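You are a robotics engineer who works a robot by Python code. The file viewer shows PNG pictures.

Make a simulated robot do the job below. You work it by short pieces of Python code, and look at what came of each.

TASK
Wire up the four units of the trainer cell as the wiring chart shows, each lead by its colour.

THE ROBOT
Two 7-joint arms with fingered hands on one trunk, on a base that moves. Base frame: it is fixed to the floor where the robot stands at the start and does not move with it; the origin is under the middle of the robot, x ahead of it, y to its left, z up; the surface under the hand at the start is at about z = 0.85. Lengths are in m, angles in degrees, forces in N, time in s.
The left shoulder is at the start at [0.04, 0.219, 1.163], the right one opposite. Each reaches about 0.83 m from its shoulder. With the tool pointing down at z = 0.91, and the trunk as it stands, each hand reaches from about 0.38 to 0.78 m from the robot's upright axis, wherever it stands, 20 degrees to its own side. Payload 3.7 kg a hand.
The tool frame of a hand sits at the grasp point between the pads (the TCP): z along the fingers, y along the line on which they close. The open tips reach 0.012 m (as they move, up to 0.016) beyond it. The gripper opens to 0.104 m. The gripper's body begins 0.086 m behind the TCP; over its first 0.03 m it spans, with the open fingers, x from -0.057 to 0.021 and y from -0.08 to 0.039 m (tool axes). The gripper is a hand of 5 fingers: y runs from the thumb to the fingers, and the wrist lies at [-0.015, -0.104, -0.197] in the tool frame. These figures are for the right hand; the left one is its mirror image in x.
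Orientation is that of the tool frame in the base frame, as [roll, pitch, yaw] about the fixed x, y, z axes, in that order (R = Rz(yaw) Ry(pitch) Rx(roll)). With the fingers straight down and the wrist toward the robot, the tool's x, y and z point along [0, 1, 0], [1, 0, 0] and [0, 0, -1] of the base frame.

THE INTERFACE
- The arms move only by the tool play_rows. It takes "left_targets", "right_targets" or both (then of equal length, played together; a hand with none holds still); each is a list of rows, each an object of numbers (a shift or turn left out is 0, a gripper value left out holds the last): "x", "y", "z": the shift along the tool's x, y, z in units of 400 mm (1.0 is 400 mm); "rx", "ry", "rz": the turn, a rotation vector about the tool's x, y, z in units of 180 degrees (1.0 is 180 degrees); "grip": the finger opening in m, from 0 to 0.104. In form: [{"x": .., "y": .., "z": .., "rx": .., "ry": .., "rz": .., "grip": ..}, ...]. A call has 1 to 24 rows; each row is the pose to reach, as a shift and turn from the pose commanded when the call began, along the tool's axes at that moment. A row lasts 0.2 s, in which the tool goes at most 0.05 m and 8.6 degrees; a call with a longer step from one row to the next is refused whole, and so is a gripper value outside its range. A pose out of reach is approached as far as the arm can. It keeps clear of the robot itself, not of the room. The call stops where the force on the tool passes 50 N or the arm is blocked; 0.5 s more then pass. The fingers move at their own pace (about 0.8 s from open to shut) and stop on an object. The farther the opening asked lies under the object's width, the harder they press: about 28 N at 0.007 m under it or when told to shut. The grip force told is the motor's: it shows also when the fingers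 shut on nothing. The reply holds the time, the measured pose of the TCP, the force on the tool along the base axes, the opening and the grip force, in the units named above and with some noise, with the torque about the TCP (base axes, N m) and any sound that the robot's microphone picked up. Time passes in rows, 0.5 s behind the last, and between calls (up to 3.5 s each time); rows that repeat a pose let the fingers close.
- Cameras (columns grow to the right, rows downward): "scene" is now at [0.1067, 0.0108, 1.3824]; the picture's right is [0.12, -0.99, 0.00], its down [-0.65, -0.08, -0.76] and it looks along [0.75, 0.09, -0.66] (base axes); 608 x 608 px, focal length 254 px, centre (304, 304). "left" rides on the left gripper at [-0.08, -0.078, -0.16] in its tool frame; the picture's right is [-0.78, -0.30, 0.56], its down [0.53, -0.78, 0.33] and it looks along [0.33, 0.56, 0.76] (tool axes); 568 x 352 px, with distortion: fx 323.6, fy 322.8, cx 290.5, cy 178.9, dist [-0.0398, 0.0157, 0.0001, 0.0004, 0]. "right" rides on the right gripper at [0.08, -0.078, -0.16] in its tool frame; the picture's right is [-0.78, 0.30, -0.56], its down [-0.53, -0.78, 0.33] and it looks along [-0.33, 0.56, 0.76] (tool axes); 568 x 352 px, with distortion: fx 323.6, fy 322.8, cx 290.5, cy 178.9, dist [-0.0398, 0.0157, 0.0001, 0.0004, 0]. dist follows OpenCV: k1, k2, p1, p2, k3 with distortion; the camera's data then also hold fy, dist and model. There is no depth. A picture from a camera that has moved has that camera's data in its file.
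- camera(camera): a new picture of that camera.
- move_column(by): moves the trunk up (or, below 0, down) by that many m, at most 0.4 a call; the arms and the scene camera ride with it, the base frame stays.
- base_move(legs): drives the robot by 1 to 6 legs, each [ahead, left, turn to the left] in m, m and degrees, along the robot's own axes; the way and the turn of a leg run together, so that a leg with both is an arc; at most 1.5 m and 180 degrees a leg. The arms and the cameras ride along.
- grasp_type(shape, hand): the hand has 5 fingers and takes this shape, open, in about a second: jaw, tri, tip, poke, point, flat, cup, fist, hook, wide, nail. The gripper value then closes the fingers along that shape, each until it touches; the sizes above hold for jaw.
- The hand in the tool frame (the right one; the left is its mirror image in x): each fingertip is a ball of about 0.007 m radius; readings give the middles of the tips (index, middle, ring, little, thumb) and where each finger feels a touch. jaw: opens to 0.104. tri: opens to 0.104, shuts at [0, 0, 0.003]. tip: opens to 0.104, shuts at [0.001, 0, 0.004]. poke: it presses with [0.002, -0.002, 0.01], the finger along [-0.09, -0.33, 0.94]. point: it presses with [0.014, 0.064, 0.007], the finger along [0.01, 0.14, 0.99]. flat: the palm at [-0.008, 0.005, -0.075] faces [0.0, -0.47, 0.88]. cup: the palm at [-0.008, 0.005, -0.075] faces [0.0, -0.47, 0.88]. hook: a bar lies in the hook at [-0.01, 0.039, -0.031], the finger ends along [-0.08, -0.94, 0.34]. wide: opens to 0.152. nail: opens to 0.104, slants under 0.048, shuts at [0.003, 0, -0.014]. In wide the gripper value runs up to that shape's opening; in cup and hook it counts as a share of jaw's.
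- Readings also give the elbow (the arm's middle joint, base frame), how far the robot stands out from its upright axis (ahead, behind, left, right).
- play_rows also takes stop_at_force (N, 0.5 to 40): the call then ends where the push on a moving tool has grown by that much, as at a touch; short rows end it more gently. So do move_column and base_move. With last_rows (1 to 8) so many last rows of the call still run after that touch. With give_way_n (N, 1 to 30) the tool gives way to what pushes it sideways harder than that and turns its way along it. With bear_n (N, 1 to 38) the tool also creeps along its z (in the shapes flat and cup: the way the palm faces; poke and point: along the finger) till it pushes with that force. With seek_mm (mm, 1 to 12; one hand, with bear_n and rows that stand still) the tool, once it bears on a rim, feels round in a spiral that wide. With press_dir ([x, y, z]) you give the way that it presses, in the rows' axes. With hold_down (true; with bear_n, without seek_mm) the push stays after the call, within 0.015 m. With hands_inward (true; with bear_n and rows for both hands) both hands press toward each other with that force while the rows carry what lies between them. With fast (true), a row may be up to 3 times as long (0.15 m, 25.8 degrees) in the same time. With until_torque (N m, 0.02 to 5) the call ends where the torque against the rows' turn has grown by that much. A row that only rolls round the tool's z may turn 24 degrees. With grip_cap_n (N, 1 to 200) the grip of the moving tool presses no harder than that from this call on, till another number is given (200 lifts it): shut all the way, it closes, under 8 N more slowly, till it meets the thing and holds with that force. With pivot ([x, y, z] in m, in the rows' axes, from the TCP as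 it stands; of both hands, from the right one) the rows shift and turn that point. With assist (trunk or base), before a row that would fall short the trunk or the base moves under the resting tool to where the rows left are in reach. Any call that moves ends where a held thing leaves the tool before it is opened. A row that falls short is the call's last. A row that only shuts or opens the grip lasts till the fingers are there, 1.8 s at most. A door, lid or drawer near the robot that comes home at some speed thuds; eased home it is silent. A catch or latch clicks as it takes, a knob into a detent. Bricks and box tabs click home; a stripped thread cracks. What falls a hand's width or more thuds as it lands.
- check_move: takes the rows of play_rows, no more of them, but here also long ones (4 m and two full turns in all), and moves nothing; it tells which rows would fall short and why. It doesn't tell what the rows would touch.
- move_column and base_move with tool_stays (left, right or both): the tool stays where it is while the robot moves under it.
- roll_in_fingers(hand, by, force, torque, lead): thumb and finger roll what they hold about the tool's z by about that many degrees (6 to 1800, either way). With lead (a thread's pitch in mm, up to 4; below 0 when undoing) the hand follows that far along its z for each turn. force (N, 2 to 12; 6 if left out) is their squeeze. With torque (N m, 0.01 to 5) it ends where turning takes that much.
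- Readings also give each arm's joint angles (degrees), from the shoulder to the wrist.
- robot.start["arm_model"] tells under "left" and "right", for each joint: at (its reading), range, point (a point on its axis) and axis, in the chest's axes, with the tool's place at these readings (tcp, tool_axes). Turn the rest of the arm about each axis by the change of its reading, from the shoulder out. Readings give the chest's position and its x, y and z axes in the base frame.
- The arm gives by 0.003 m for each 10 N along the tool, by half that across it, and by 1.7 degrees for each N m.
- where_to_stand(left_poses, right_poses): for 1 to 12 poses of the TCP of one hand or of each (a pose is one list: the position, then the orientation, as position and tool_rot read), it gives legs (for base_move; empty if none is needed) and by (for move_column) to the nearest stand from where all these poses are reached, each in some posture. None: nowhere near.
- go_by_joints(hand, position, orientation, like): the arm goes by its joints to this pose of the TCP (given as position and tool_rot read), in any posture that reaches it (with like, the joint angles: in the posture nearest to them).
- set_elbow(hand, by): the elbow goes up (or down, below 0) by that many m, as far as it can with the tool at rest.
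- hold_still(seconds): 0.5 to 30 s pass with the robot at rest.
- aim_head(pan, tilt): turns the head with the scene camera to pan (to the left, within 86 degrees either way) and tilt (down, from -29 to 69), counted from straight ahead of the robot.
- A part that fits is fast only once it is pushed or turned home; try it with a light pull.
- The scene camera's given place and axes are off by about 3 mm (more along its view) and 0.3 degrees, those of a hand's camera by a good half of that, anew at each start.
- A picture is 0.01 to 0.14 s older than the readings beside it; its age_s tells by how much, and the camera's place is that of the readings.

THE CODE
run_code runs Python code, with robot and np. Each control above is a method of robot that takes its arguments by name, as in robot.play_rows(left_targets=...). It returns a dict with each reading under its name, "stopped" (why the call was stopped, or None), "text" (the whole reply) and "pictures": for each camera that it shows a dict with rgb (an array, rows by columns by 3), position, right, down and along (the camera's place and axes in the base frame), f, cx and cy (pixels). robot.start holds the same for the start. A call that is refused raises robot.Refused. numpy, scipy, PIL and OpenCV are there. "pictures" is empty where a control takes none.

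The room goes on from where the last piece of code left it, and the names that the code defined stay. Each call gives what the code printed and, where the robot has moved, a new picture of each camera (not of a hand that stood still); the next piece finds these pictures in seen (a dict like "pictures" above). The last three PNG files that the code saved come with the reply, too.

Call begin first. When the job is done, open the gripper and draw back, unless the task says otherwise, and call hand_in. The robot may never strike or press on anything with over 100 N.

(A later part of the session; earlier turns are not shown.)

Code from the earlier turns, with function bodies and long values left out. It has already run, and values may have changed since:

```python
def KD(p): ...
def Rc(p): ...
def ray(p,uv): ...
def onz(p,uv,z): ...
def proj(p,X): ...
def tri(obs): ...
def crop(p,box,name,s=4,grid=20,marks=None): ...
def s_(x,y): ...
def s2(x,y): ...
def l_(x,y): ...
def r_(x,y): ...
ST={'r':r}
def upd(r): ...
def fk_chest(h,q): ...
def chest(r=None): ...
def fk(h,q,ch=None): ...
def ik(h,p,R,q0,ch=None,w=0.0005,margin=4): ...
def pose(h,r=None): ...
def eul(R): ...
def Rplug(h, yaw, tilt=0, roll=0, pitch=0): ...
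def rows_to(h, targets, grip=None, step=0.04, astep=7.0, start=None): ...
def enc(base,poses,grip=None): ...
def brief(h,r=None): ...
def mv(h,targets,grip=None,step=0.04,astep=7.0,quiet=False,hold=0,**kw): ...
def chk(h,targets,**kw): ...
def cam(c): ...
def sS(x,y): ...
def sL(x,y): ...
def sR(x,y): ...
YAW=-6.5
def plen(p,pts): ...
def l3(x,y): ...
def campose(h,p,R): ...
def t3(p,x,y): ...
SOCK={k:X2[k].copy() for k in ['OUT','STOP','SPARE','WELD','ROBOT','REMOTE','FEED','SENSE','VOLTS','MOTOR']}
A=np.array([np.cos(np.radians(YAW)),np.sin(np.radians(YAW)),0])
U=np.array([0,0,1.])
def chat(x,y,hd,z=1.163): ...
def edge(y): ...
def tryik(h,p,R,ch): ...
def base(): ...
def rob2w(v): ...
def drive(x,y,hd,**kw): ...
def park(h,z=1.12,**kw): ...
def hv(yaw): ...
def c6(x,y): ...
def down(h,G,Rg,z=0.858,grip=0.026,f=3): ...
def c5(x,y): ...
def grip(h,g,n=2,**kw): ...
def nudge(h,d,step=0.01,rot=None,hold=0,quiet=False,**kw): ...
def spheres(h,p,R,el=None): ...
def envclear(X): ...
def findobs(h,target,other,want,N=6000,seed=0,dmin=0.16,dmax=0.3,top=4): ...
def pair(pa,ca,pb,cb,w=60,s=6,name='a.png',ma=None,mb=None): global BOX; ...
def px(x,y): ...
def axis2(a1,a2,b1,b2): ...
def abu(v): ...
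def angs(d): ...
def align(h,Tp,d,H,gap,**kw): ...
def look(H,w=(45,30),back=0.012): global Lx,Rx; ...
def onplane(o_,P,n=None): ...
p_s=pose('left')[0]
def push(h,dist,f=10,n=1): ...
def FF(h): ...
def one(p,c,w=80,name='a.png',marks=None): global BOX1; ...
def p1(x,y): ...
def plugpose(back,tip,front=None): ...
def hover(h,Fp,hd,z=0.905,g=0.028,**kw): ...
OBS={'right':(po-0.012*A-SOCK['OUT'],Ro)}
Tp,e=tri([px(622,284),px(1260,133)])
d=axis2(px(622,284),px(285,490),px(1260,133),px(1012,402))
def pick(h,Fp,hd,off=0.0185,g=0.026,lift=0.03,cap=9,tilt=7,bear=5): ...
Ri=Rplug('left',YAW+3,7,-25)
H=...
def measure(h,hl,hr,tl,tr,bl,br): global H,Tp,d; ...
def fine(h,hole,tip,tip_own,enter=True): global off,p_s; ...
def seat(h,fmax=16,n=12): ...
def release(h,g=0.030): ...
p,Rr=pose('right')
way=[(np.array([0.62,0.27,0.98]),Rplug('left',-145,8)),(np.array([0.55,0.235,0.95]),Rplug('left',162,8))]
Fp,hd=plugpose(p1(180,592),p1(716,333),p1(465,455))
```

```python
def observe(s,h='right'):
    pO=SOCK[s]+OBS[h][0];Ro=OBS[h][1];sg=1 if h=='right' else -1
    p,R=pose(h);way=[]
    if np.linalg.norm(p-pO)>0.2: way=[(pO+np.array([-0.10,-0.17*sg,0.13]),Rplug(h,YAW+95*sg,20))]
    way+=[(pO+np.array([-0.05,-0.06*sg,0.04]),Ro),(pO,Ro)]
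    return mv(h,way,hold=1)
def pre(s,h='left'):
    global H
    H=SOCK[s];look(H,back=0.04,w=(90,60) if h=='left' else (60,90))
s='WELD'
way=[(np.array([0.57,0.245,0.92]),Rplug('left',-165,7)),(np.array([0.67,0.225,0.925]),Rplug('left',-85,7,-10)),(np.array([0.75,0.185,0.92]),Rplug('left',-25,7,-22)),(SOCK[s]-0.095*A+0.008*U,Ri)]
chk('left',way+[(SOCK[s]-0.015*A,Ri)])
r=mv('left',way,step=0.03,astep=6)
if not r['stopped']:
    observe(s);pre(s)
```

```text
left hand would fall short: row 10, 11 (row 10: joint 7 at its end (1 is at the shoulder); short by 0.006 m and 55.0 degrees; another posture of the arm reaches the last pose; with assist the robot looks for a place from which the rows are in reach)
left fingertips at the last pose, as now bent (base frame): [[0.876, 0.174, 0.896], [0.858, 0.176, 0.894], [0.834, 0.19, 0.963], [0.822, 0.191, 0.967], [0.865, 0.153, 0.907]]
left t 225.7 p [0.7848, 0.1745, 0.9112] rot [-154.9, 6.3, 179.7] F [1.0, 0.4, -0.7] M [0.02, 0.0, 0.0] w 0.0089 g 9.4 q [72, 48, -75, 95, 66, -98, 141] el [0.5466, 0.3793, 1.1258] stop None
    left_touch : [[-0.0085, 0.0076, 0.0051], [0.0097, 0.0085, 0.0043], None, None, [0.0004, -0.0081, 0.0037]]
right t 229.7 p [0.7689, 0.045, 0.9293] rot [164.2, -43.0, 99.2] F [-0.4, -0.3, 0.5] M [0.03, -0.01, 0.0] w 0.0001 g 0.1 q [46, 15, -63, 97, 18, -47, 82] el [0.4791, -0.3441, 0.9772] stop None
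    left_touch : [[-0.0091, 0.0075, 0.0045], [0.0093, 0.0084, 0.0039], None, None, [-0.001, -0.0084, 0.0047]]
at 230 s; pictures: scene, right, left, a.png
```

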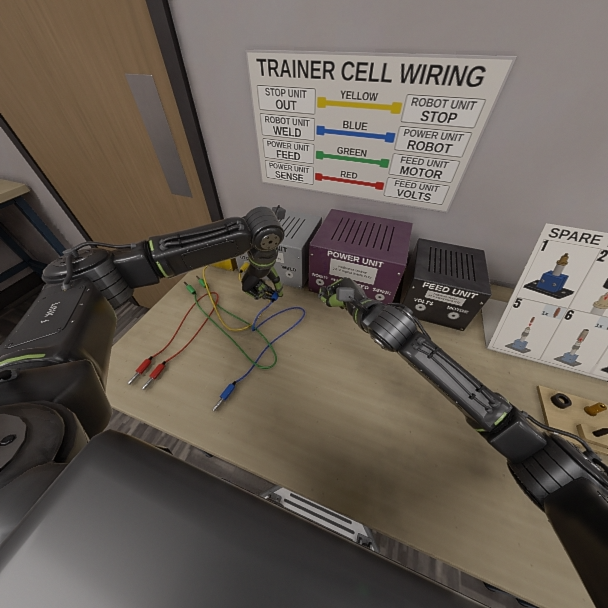

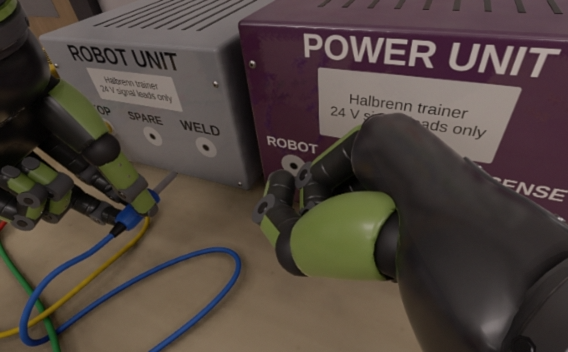

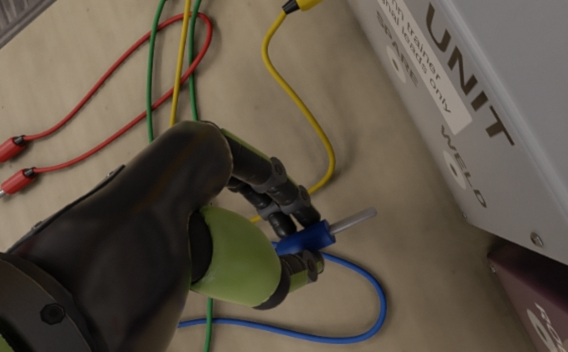

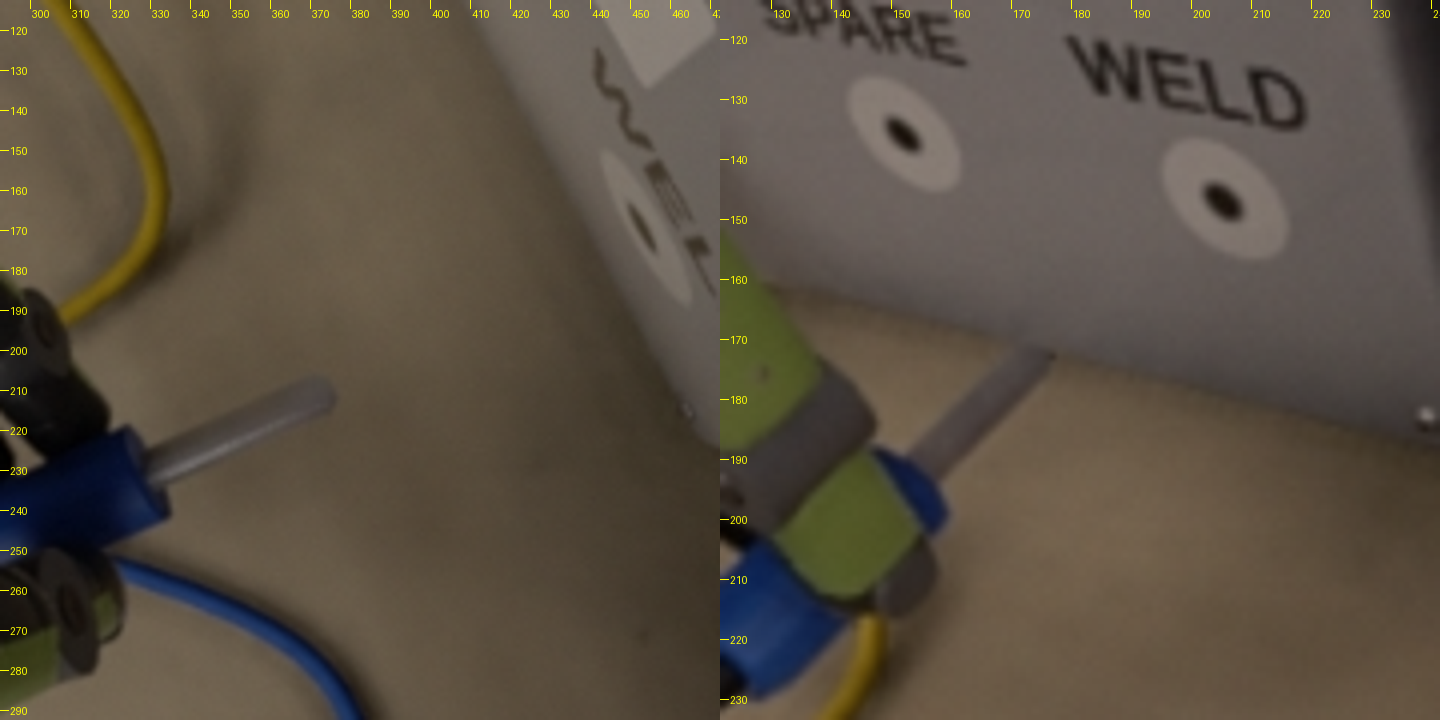

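```python
measure('left',(643,228),(1223,202),(317,395),(1036,361),(158,470),(928,465))
align('left',Tp,d,H,0.010)
look(H,back=0.018,w=(50,35))
```

```text
hole [0.8804 0.1648 0.9053] [array([-1.4, -0.3]), array([ 0.7, -0.3])]
tip [0.8321 0.1683 0.9103] [array([-1.5, -0.4]), array([ 0.9, -0.3])] [48.4  2.  -4.9]
(np.float64(-5.6), np.float64(-1.0))
in tool [-0.0458 -0.0029  0.0078] [-0.988  -0.0269  0.1522]
left t 231.1 p [0.8238, 0.174, 0.905] rot [-154.5, 7.0, 178.9] F [0.1, -1.0, 0.9] M [0.04, 0.03, 0.0] w 0.0089 g 9.3 q [73, 44, -75, 85, 64, -95, 135] el [0.5609, 0.359, 1.1211] stop None
    left_touch : [[-0.0089, 0.0068, 0.0049], [0.0091, 0.0084, 0.0042], None, None, [-0.0013, -0.0089, 0.0045]]
at 231 s; pictures: scene, left, a.png
```

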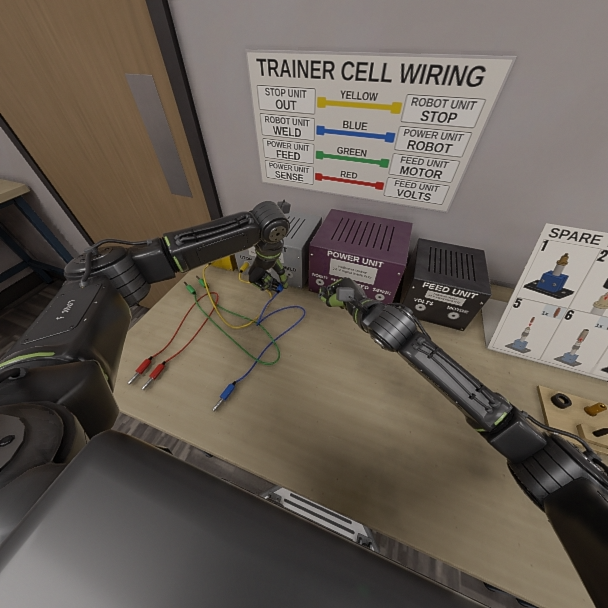

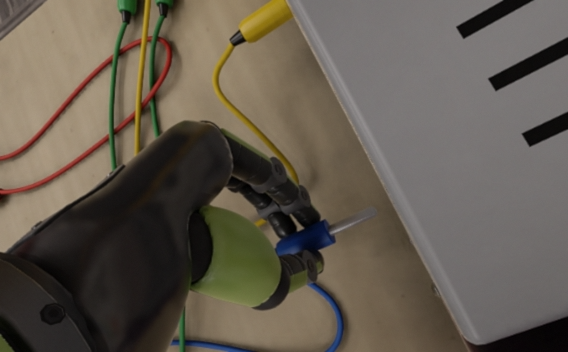

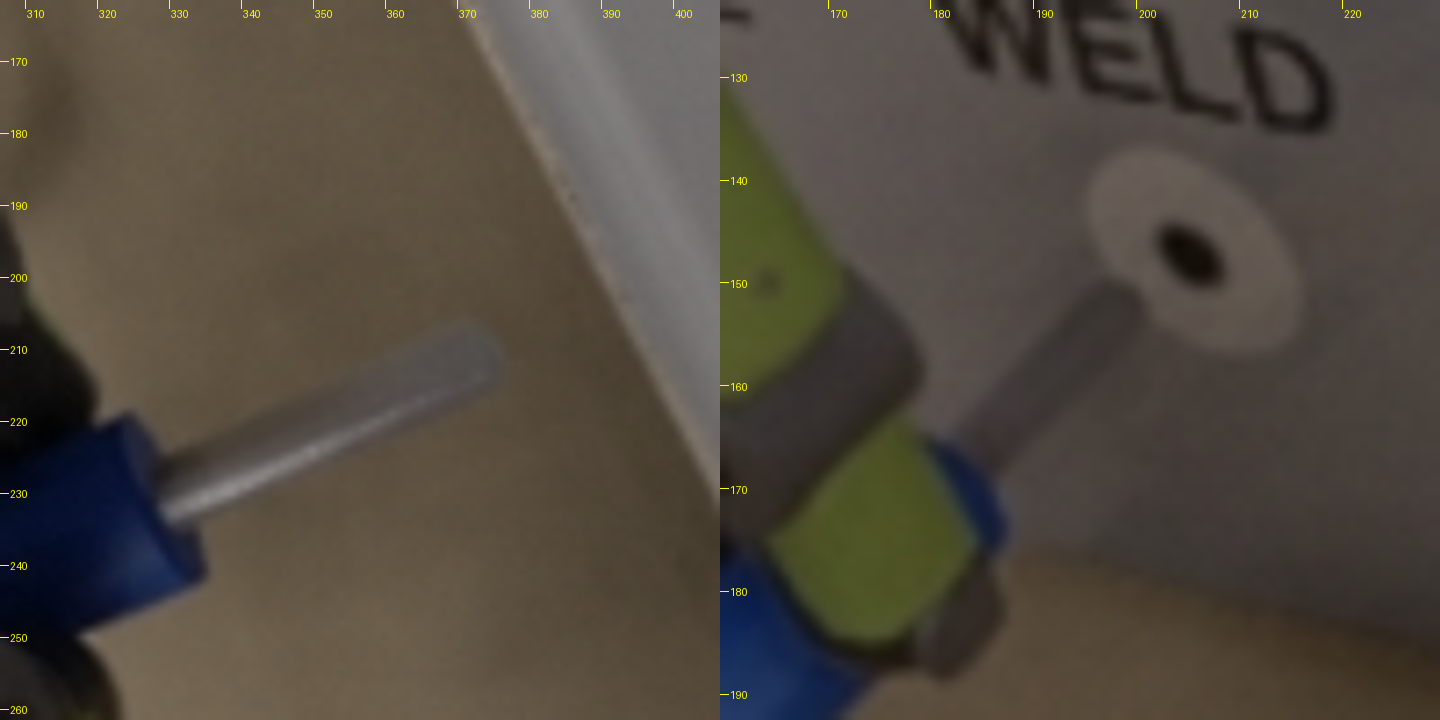

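```python
fine('left',(1190,257),(1115,311),(468,358))
```

```text
stereo [11.8  1.5 -2.3] [array([ 1.7, -0.5]), array([-3., -1.])]
offset [10.9 -0.7 -1.1]
left t 234.2 p [0.8411, 0.1713, 0.9048] rot [-154.4, 7.1, 179.0] F [-0.33, 0.64, -0.76] M [0.01, -0.01, 0.0] w 0.0089 g 9.4 q [74, 41, -75, 80, 64, -94, 132] el [0.5666, 0.3506, 1.1215] stop None
    left_touch : [[-0.0087, 0.0069, 0.0048], [0.0088, 0.0081, 0.004], None, None, [0.0001, -0.0092, 0.0044]]
[13.8 -0.3  0.4]
at 234 s; pictures: scene, left, a.png
```

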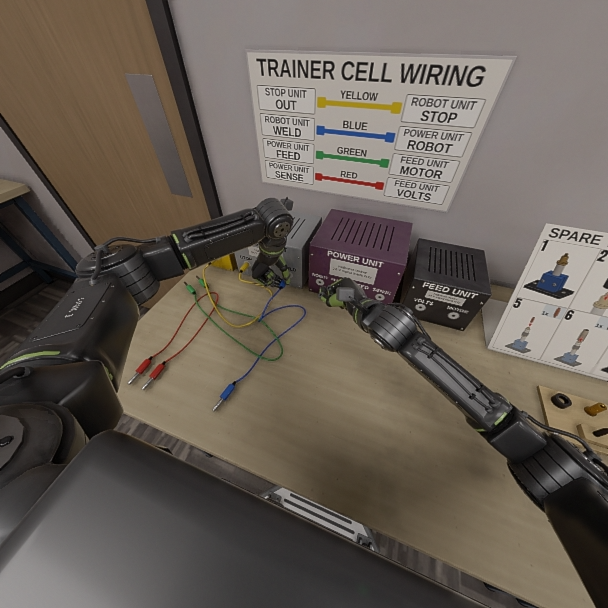

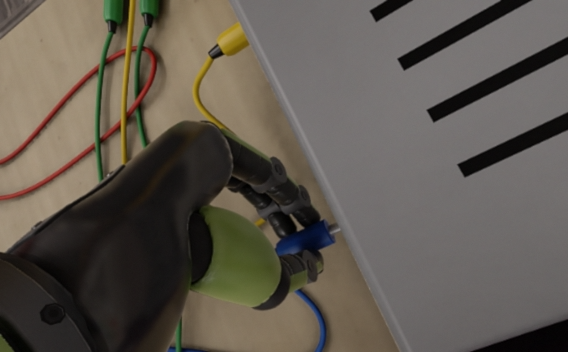

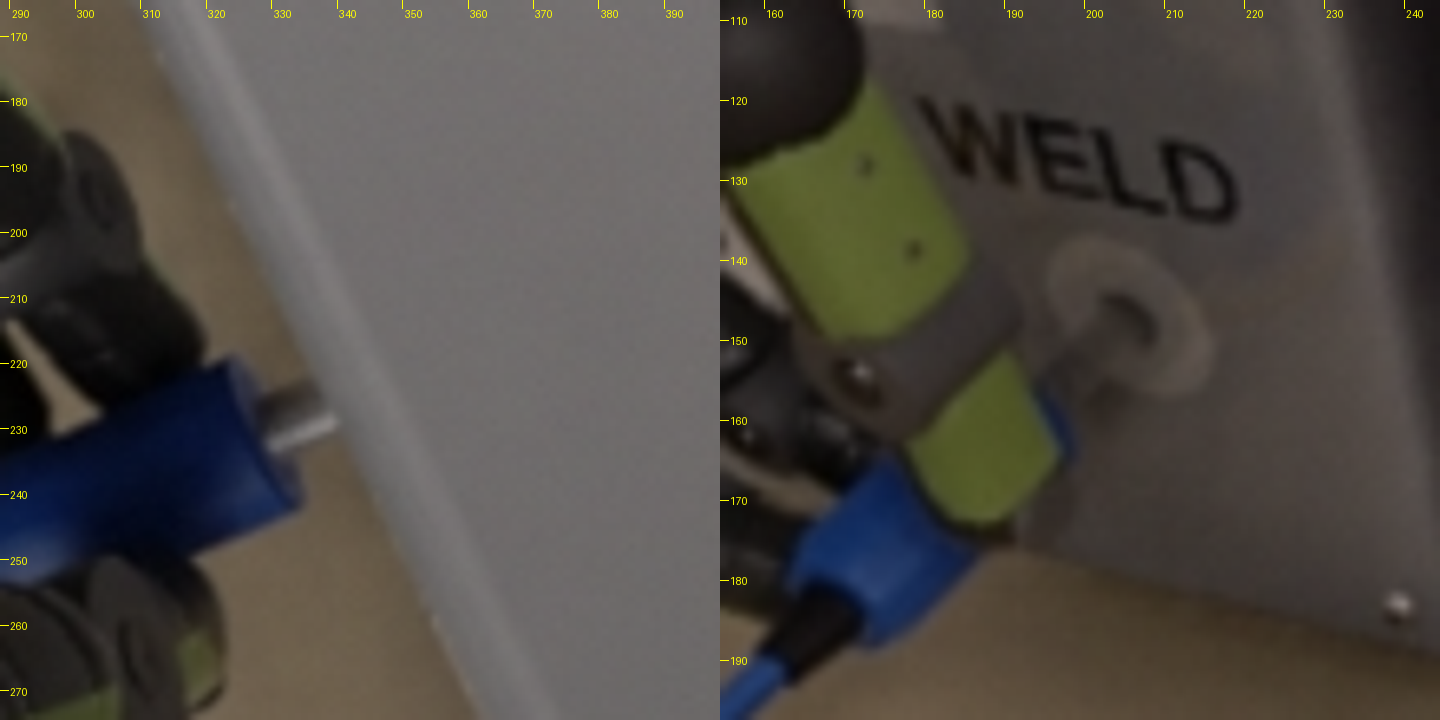

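```python
sn=seat('left')
if sn: release('left')
else: look(H,back=0.01,w=(55,45))
```

```text
left t 234.9 p [0.841, 0.1709, 0.9048] rot [-154.5, 7.1, 179.0] F [-0.31, -0.07, -0.39] M [0.0, 0.03, -0.02] w 0.0076 g 22.1 q [73, 41, -75, 80, 64, -94, 132] el [0.5666, 0.3506, 1.1215] stop None
    left_touch : [[-0.0071, 0.007, 0.0043], [0.0088, 0.0077, 0.003], None, None, [0.0002, -0.0083, 0.0039]]
   tips [[-0.0092, 0.0113, 0.006], [0.0096, 0.0116, 0.0028]] [0.0, -0.0132, 0.0031]
travel [15.7 -1.2  0.3] F [-0.8839  0.161  -0.08  ] w 0.0075 None None
travel [17.9 -1.8 -0.1] F [-4.3398  0.7234 -0.47  ] w 0.0075 None None
travel [22.5 -1.2 -0.4] F [-3.0474  0.5989 -0.37  ] w 0.0073 None None
travel [24.1  0.3 -1.4] F [-4.5575 -0.016   0.2   ] w 0.0072 None None
travel [26.6 -0.6 -0.7] F [-8.3455  0.4582  0.69  ] w 0.0073 None None
travel [27.5 -0.4  1.1] F [-12.4339   0.9183   0.65  ] w 0.0068 None None
travel [32.4  0.1  0.5] F [-8.5063  1.074   0.29  ] w 0.0069 None None
travel [34.  -1.3 -0.2] F [-10.7918   0.5519   1.83  ] w 0.0068 None None
travel [38.2 -0.6 -1. ] F [-11.4136  -0.616    0.43  ] w 0.0069 None snap
travel [38.6 -0.5 -1.1] F [-15.0553  -0.3667   2.48  ] w 0.0069 None None
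travel [40.4  0.2 -0.1] F [-15.9081  -0.6551   2.79  ] w 0.0068 None None
travel [40.8  0.4  0.2] F [-17.0557  -1.3595   2.09  ] w 0.0068 None None
snap True [[-0.0072, 0.0077, 0.0047], [0.0091, 0.0063, 0.0034], None, None, [0.0042, -0.0086, 0.0048]]
left t 252.6 p [0.866, 0.1683, 0.9059] rot [-154.7, 6.7, 178.9] F [-0.83, 0.32, 0.35] M [-0.02, -0.03, 0.01] w 0.0304 g 0.1 q [76, 37, -76, 71, 64, -93, 128] el [0.5846, 0.3299, 1.128] stop None
   tips [[-0.0083, 0.0219, 0.0038], [0.0092, 0.0222, 0.0029]] [0.0001, -0.023, 0.0031]
left t 254.8 p [0.7967, 0.19, 0.9566] rot [-154.8, 7.1, 178.8] F [0.5, 0.2, 0.6] M [-0.03, 0.0, -0.01] w 0.0304 g 0.1 q [76, 50, -72, 94, 68, -102, 136] el [0.5471, 0.3872, 1.1428] stop None
at 255 s; pictures: scene, left, a.png
```

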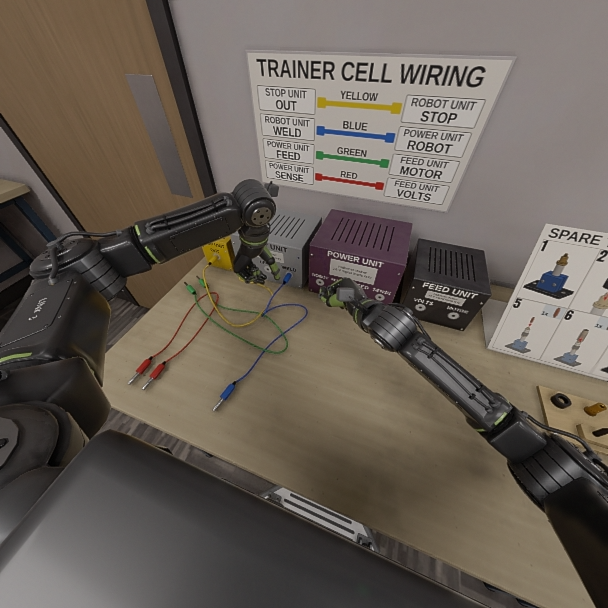

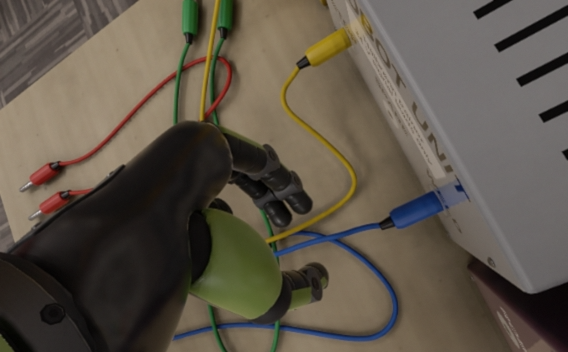

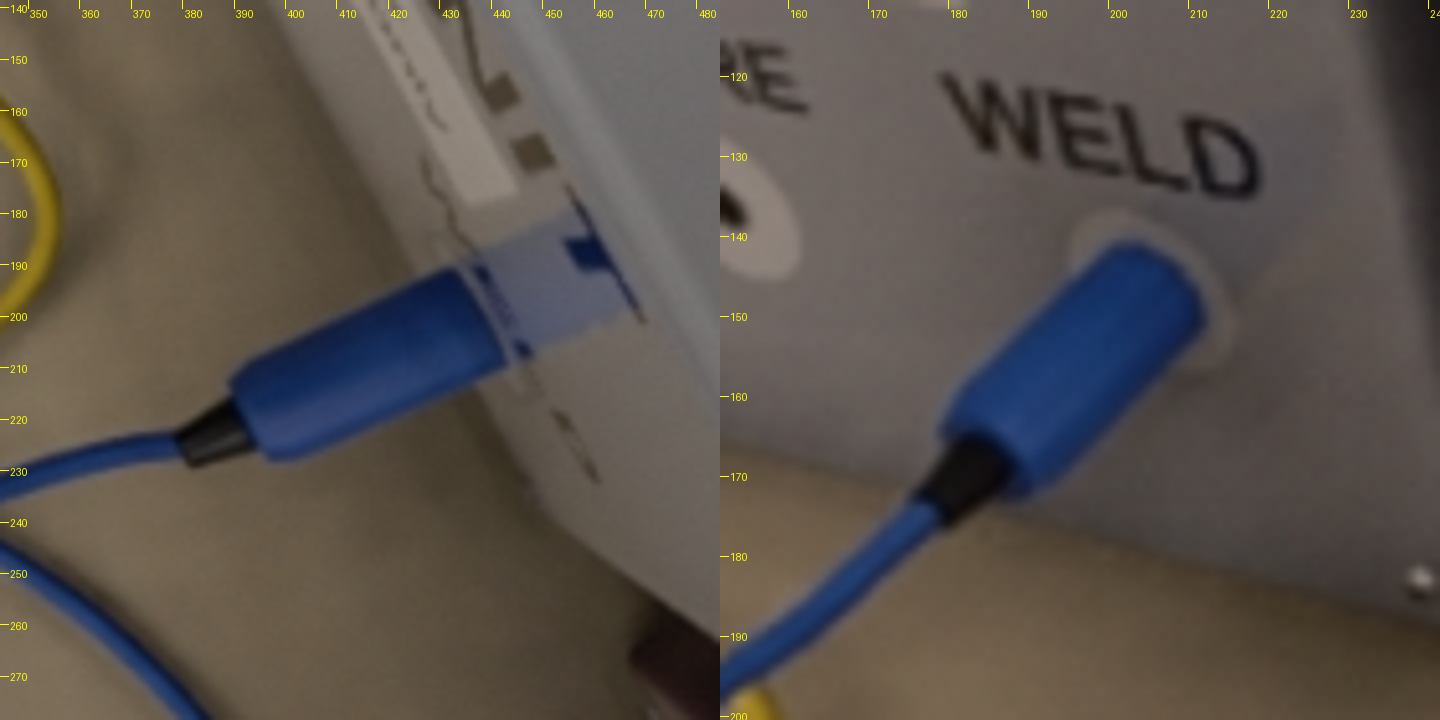

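```python
def seat(h,fmax=17,n=13):
    grip(h,0.0,n=2,grip_cap_n=24)
    snap=False;after=0
    for i in range(n):
        F=np.array(ST['r'].get(h+'_mean force',ST['r'][h+'_ft_force']))
        lat=F-(F@A)*A;c=lat*0.00012 if i else 0*lat
        r=nudge(h,(0.0015 if snap else 0.003)*A+c,step=0.0012,stop_at_force=12,hold=2,quiet=True)
        F=np.array(r.get(h+'_mean force',r[h+'_ft_force']))
        print('travel',abu(pose(h)[0]-p_s),'F',abu(F)/1000,'w',r[h+'_width'],r['stopped'],r.get('heard'))
        after+=snap
        snap=snap or 'snap' in str(r.get('heard'))
        if r['stopped'] or -F@A>fmax or (snap and -F@A>14) or after>=2: break
    print('snap',snap,r.get(h+'_touch'))
    return snap
def unobserve(h='right'):
    sg=1 if h=='right' else -1
    p,Rr=pose(h)
    return mv(h,[(p+np.array([-0.06,-0.07*sg,0.07]),Rr),(rob2w([0.42,-0.2*sg,1.1]),Rplug(h,base()[2]+90*sg,10))])
unobserve()
mv('left',[(np.array([0.74,0.2,0.97]),Rplug('left',-25,7,-20)),(np.array([0.66,0.22,0.97]),Rplug('left',-90,7,-5)),(np.array([0.57,0.2,0.96]),Rplug('left',-165,7))])
Sx=cam('scene');crop(Sx,(120,240,340,420),'b.png',5)
hover('left',np.array([0.509,0.209,0.858]),162)
```

```text
right t 257.2 p [0.6368, -0.2774, 1.0999] rot [179.8, -9.9, 83.4] F [0.0, -0.1, -0.1] M [0.04, -0.01, -0.02] w 0.0001 g 0.0 q [72, 59, -45, 131, 71, -95, 65] el [0.3944, -0.5371, 1.152] stop None
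left t 263.4 p [0.57, 0.1987, 0.9607] rot [179.7, 7.4, 15.4] F [0.1, -0.8, -0.4] M [0.03, -0.02, -0.01] w 0.0304 g 0.2 q [66, 92, -75, 128, 114, -56, -40] el [0.353, 0.4965, 1.1949] stop None
left t 265.0 p [0.5393, 0.2013, 0.903] rot [-179.9, 7.6, -18.3] F [-0.4, 0.0, -0.5] M [0.01, 0.01, 0.0] w 0.0289 g 0.0 q [61, 82, -78, 122, 116, -69, -69] el [0.4003, 0.4839, 1.1632] stop None
at 265 s; pictures: scene, right, left, b.png, a.png
```

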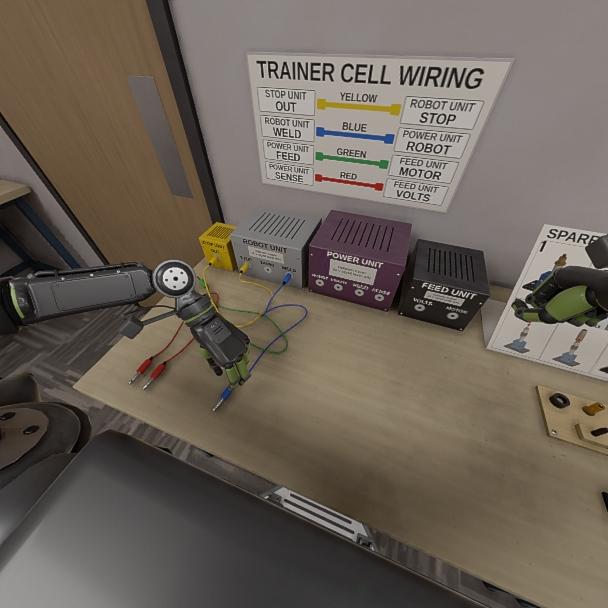

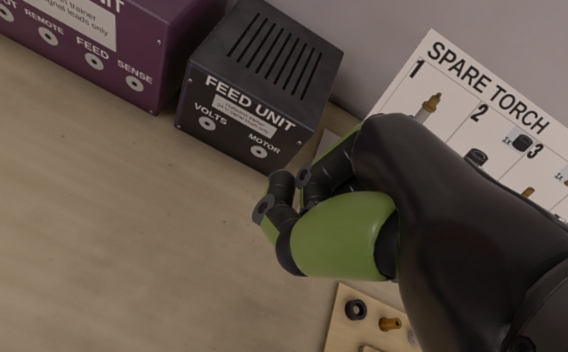

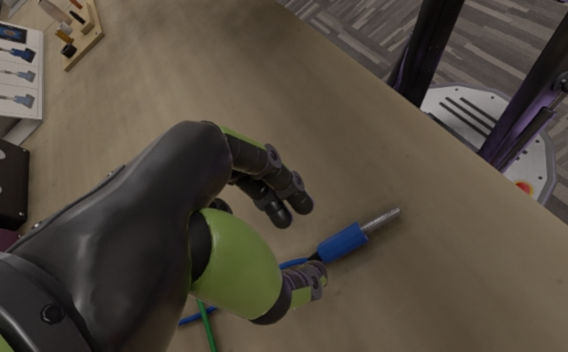

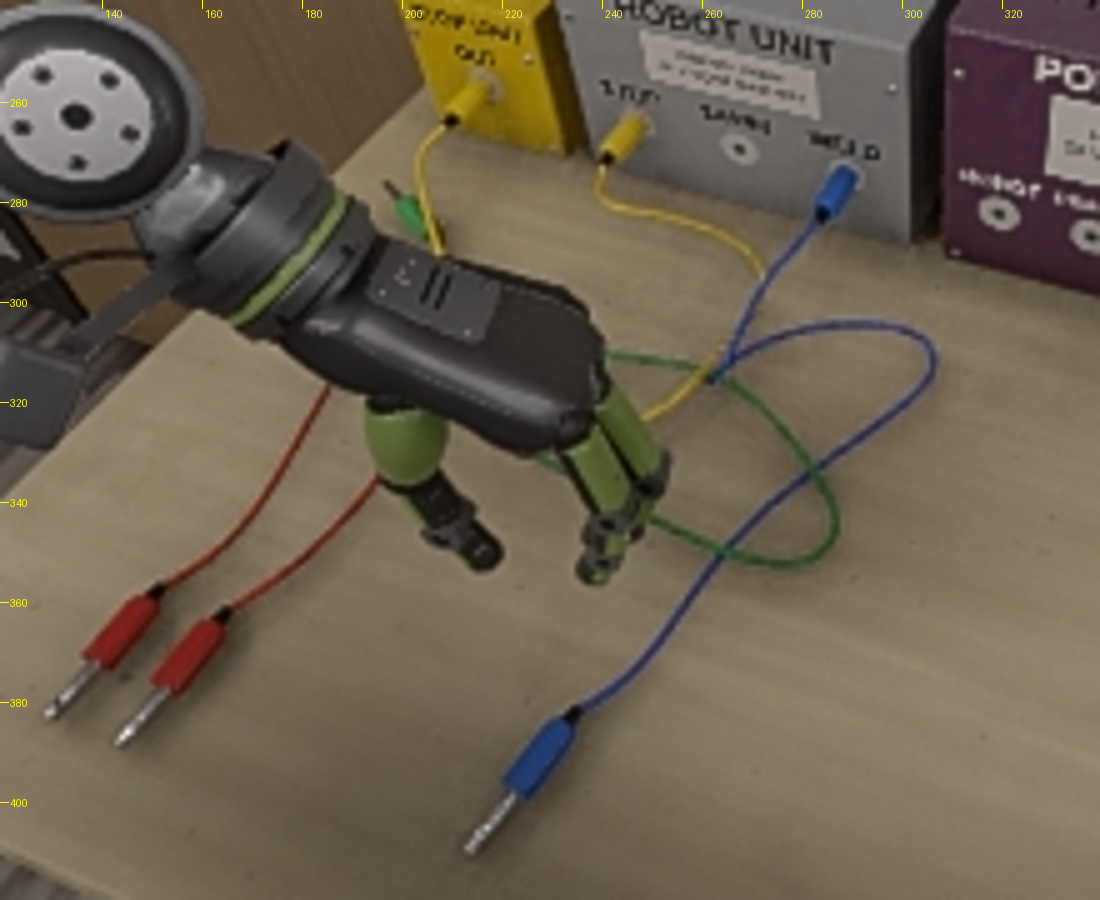

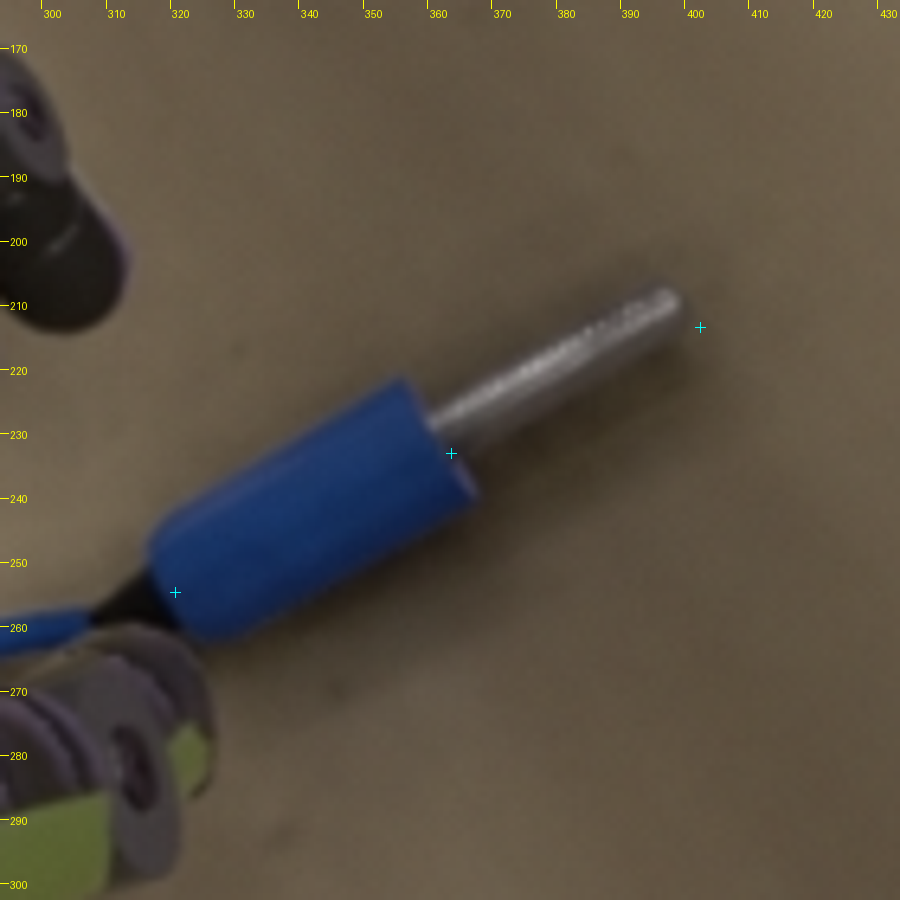

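```python
Fp,hd=plugpose(p1(163,588),p1(682,303),p1(442,438))
pick('left',Fp,hd)
s='ROBOT'
if ST['r']['left_width']>0.006 and ST['r']['left_grasp_force']>5:
    drive(0.235,-0.11,-6.5)
    way=[(np.array([0.57,0.06,0.905]),Rplug('left',-130,7)),(np.array([0.66,0.03,0.91]),Rplug('left',-75,7,-10)),(np.array([0.73,0.06,0.912]),Rplug('left',-25,7,-22)),(SOCK[s]-0.095*A+0.008*U,Ri)]
    r=mv('left',way,step=0.03,astep=6)
    if not r['stopped']:
        observe(s);pre(s)
```

```text
front [0.5085 0.207  0.858 ] hd 164.0 len 0.0638
xy err [ 0.0013 -0.0024  0.    ]
left t 268.0 p [0.5264, 0.1995, 0.8636] rot [180.0, 7.1, -16.1] F [-0.9, 0.1, 2.2] M [-0.02, -0.04, 0.0] w 0.0272 g 0.0 q [55, 82, -81, 122, 112, -61, -72] el [0.3973, 0.4827, 1.1554] stop stopped in row 8 (left hand): the force on the tool changed by as much as was asked; the commanded pose now lies on the row's line, as far along as the tool got
    left_touch : [None, [0.0132, 0.0181, 0.0105], None, None, None]
    stopped in row 8 (left hand) : the force on the tool changed by as much as was asked; the commanded pose now lies on the row's line, as far along as the tool got
left t 270.6 p [0.5261, 0.2003, 0.8621] rot [179.9, 7.0, -16.1] F [-0.27, -0.85, 3.99] M [-0.03, -0.04, -0.01] w 0.0133 g 9.2 q [55, 82, -81, 122, 112, -61, -72] el [0.3973, 0.4827, 1.1554] stop None
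    left_touch : [[-0.0085, 0.0066, 0.0041], [0.0101, 0.0082, 0.0067], None, None, [0.0003, -0.0079, 0.0033]]
left t 271.9 p [0.526, 0.1992, 0.8886] rot [180.0, 7.1, -16.1] F [-0.7, 0.3, -0.8] M [0.03, 0.0, 0.0] w 0.0128 g 9.0 q [57, 84, -78, 124, 114, -64, -69] el [0.392, 0.4874, 1.1637] stop None
    left_touch : [[-0.0083, 0.0067, 0.0036], [0.009, 0.0074, 0.0041], None, None, [0.0004, -0.0085, 0.0038]]
[[-0.008, 0.0126, 0.0039], [0.0089, 0.0124, 0.0029], [0.0264, -0.0033, -0.0662], [0.0368, -0.0056, -0.0715], [0.0008, -0.0143, 0.0034]]
base [0.2351, -0.1158, -6.2] None 273.6
left t 281.6 p [0.7734, 0.0804, 0.911] rot [-155.0, 6.5, 179.8] F [0.5, 0.5, -0.8] M [-0.01, 0.0, 0.0] w 0.0128 g 8.9 q [62, 44, -61, 96, 58, -105, 139] el [0.536, 0.2849, 1.0869] stop None
    left_touch : [[-0.0082, 0.0068, 0.0044], [0.0091, 0.007, 0.0048], None, None, [0.0007, -0.008, 0.004]]
right t 284.4 p [0.7575, -0.0484, 0.931] rot [164.7, -43.1, 99.1] F [-0.5, 0.7, -0.7] M [0.02, 0.0, 0.02] w 0.0001 g 0.1 q [45, 17, -63, 100, 20, -47, 81] el [0.4693, -0.4349, 0.9816] stop None
    left_touch : [[-0.0082, 0.0077, 0.0037], [0.0089, 0.0065, 0.0038], None, None, [0.0008, -0.0084, 0.004]]
at 284 s; pictures: scene, right, left, a.png
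```

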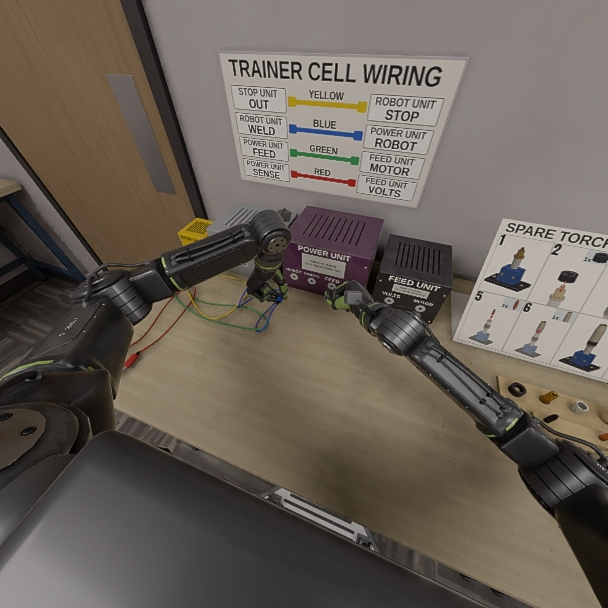

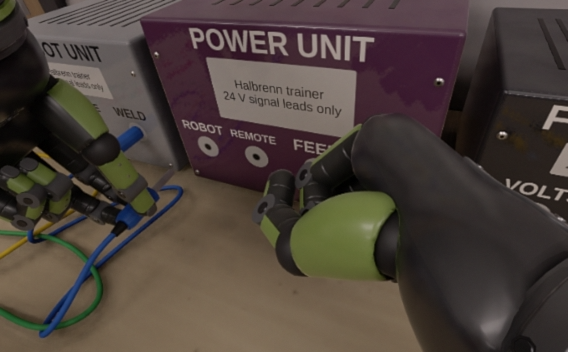

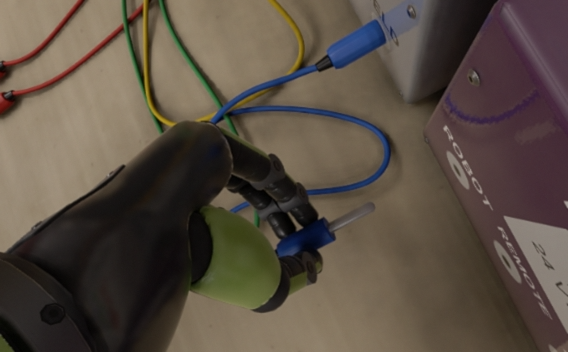

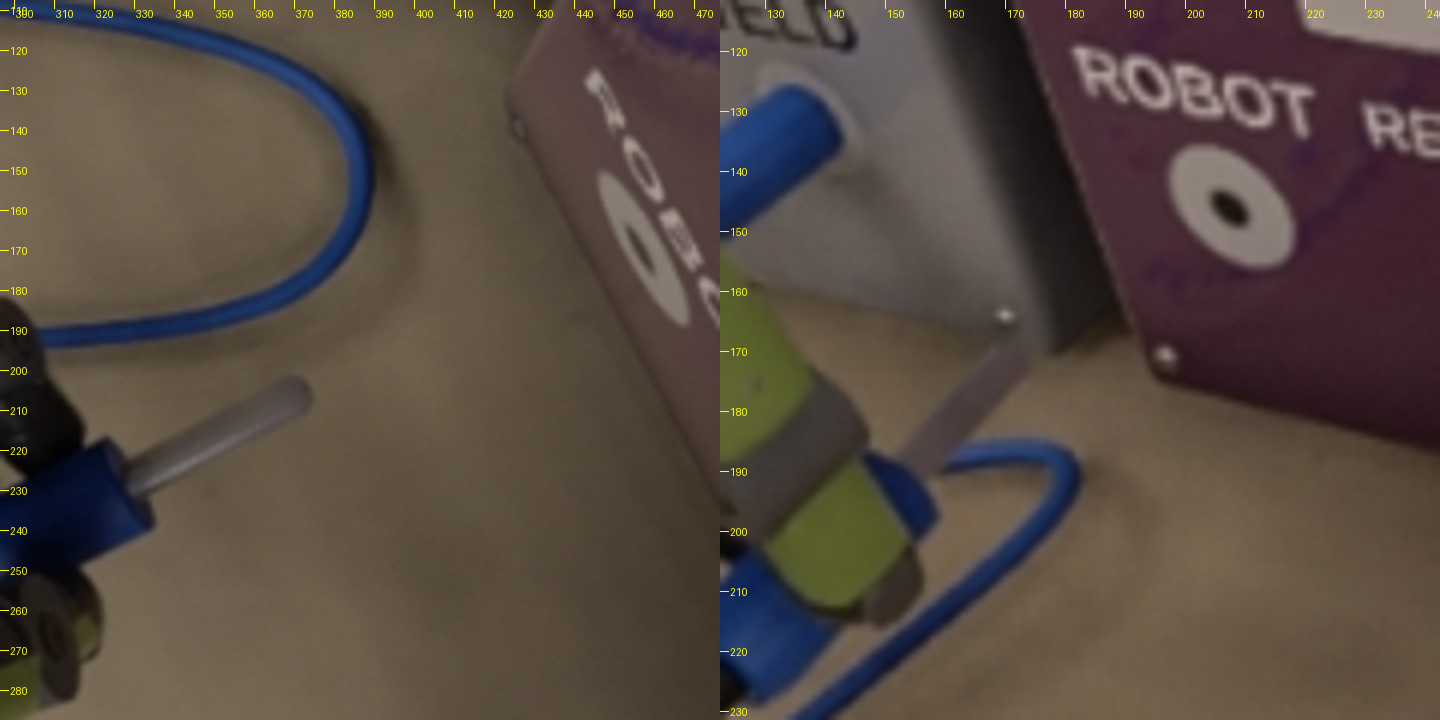

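```python
measure('left',(641,250),(1230,208),(293,395),(1011,362),(138,479),(917,462))
align('left',Tp,d,H,0.010)
look(H,back=0.018,w=(50,35))
```

```text
hole [0.8678 0.0688 0.9062] [array([-0.8, -0.2]), array([ 0.4, -0.2])]
tip [0.8187 0.0765 0.9125] [array([-1.3, -0.3]), array([ 0.8, -0.3])] [49.7 -2.1 -6.3]
(np.float64(-2.5), np.float64(-0.2))
in tool [-0.0461 -0.003   0.0056] [-0.9925  0.0141  0.1216]
left t 286.5 p [0.8134, 0.0783, 0.9051] rot [-155.1, 6.9, 175.7] F [0.1, -0.1, -0.5] M [0.02, 0.0, 0.0] w 0.0128 g 8.8 q [64, 40, -62, 86, 56, -101, 130] el [0.5499, 0.2652, 1.0877] stop None
    left_touch : [[-0.008, 0.0071, 0.0036], [0.0091, 0.0069, 0.0043], None, None, [-0.0001, -0.0073, 0.0047]]
at 287 s; pictures: scene, left, a.png
```

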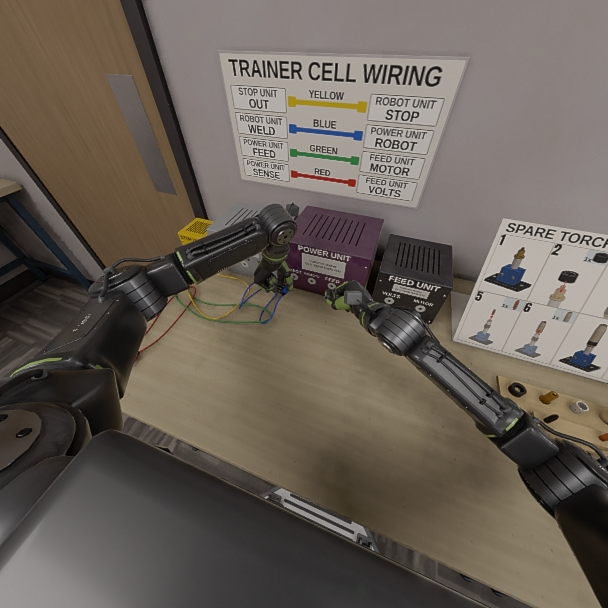

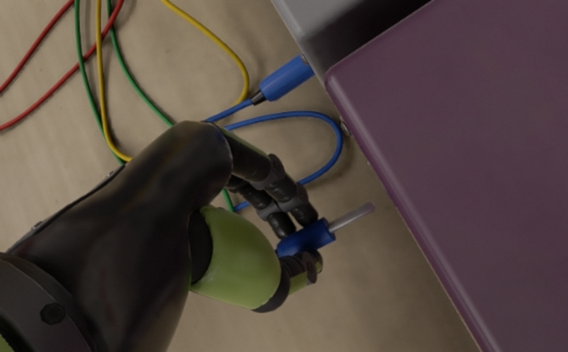

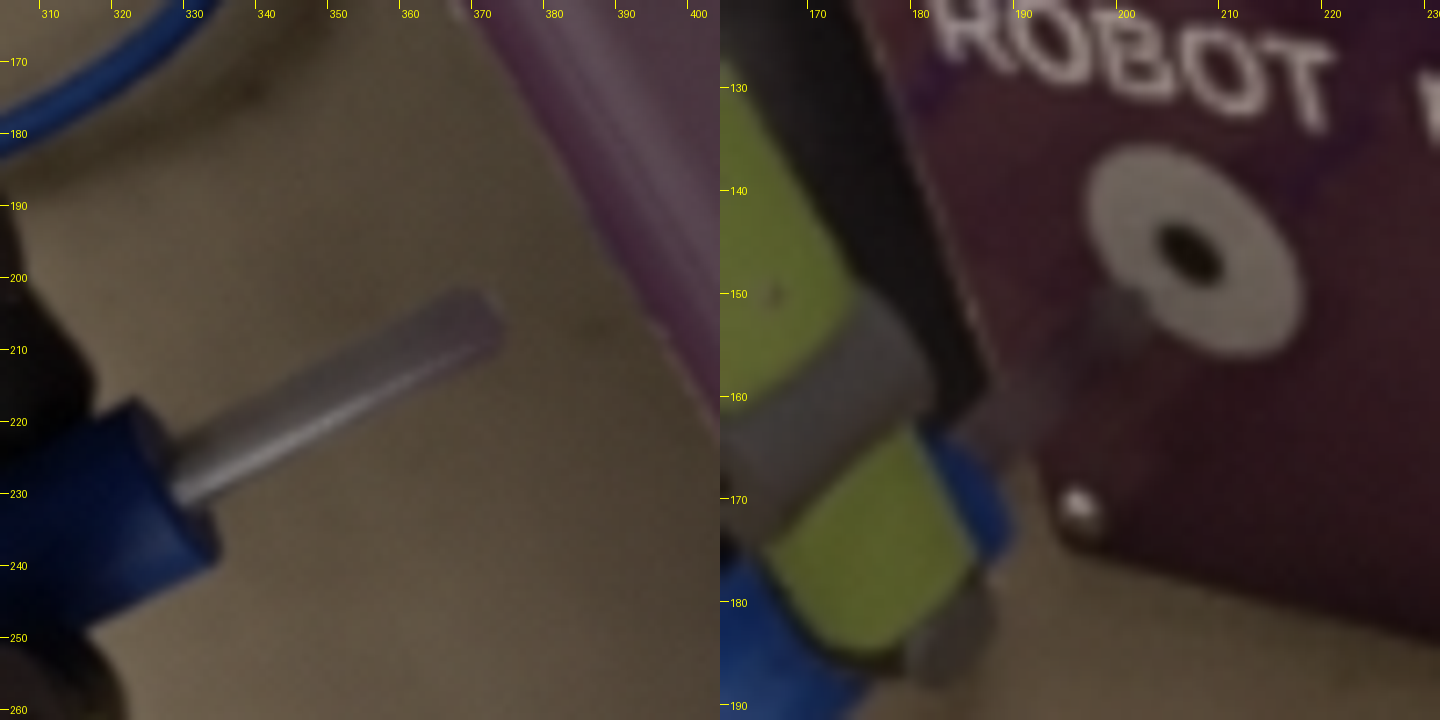

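```python
fine('left',(1191,254),(1121,317),(468,324))
```

```text
stereo [10.4  0.3 -0.1] [array([ 1.3, -0.3]), array([-2.3, -0.7])]
offset [10.2 -1.1  0.5]
left t 289.1 p [0.8309, 0.0752, 0.9063] rot [-155.1, 6.9, 175.7] F [-0.34, 0.2, -0.51] M [0.02, 0.0, 0.01] w 0.0128 g 8.9 q [66, 37, -62, 80, 55, -100, 127] el [0.5583, 0.2491, 1.0909] stop None
    left_touch : [[-0.0086, 0.0079, 0.0034], [0.0091, 0.0074, 0.0037], None, None, [-0.0002, -0.0079, 0.0038]]
[14.6  1.6  0.7]
at 289 s; pictures: scene, left, a.png
```

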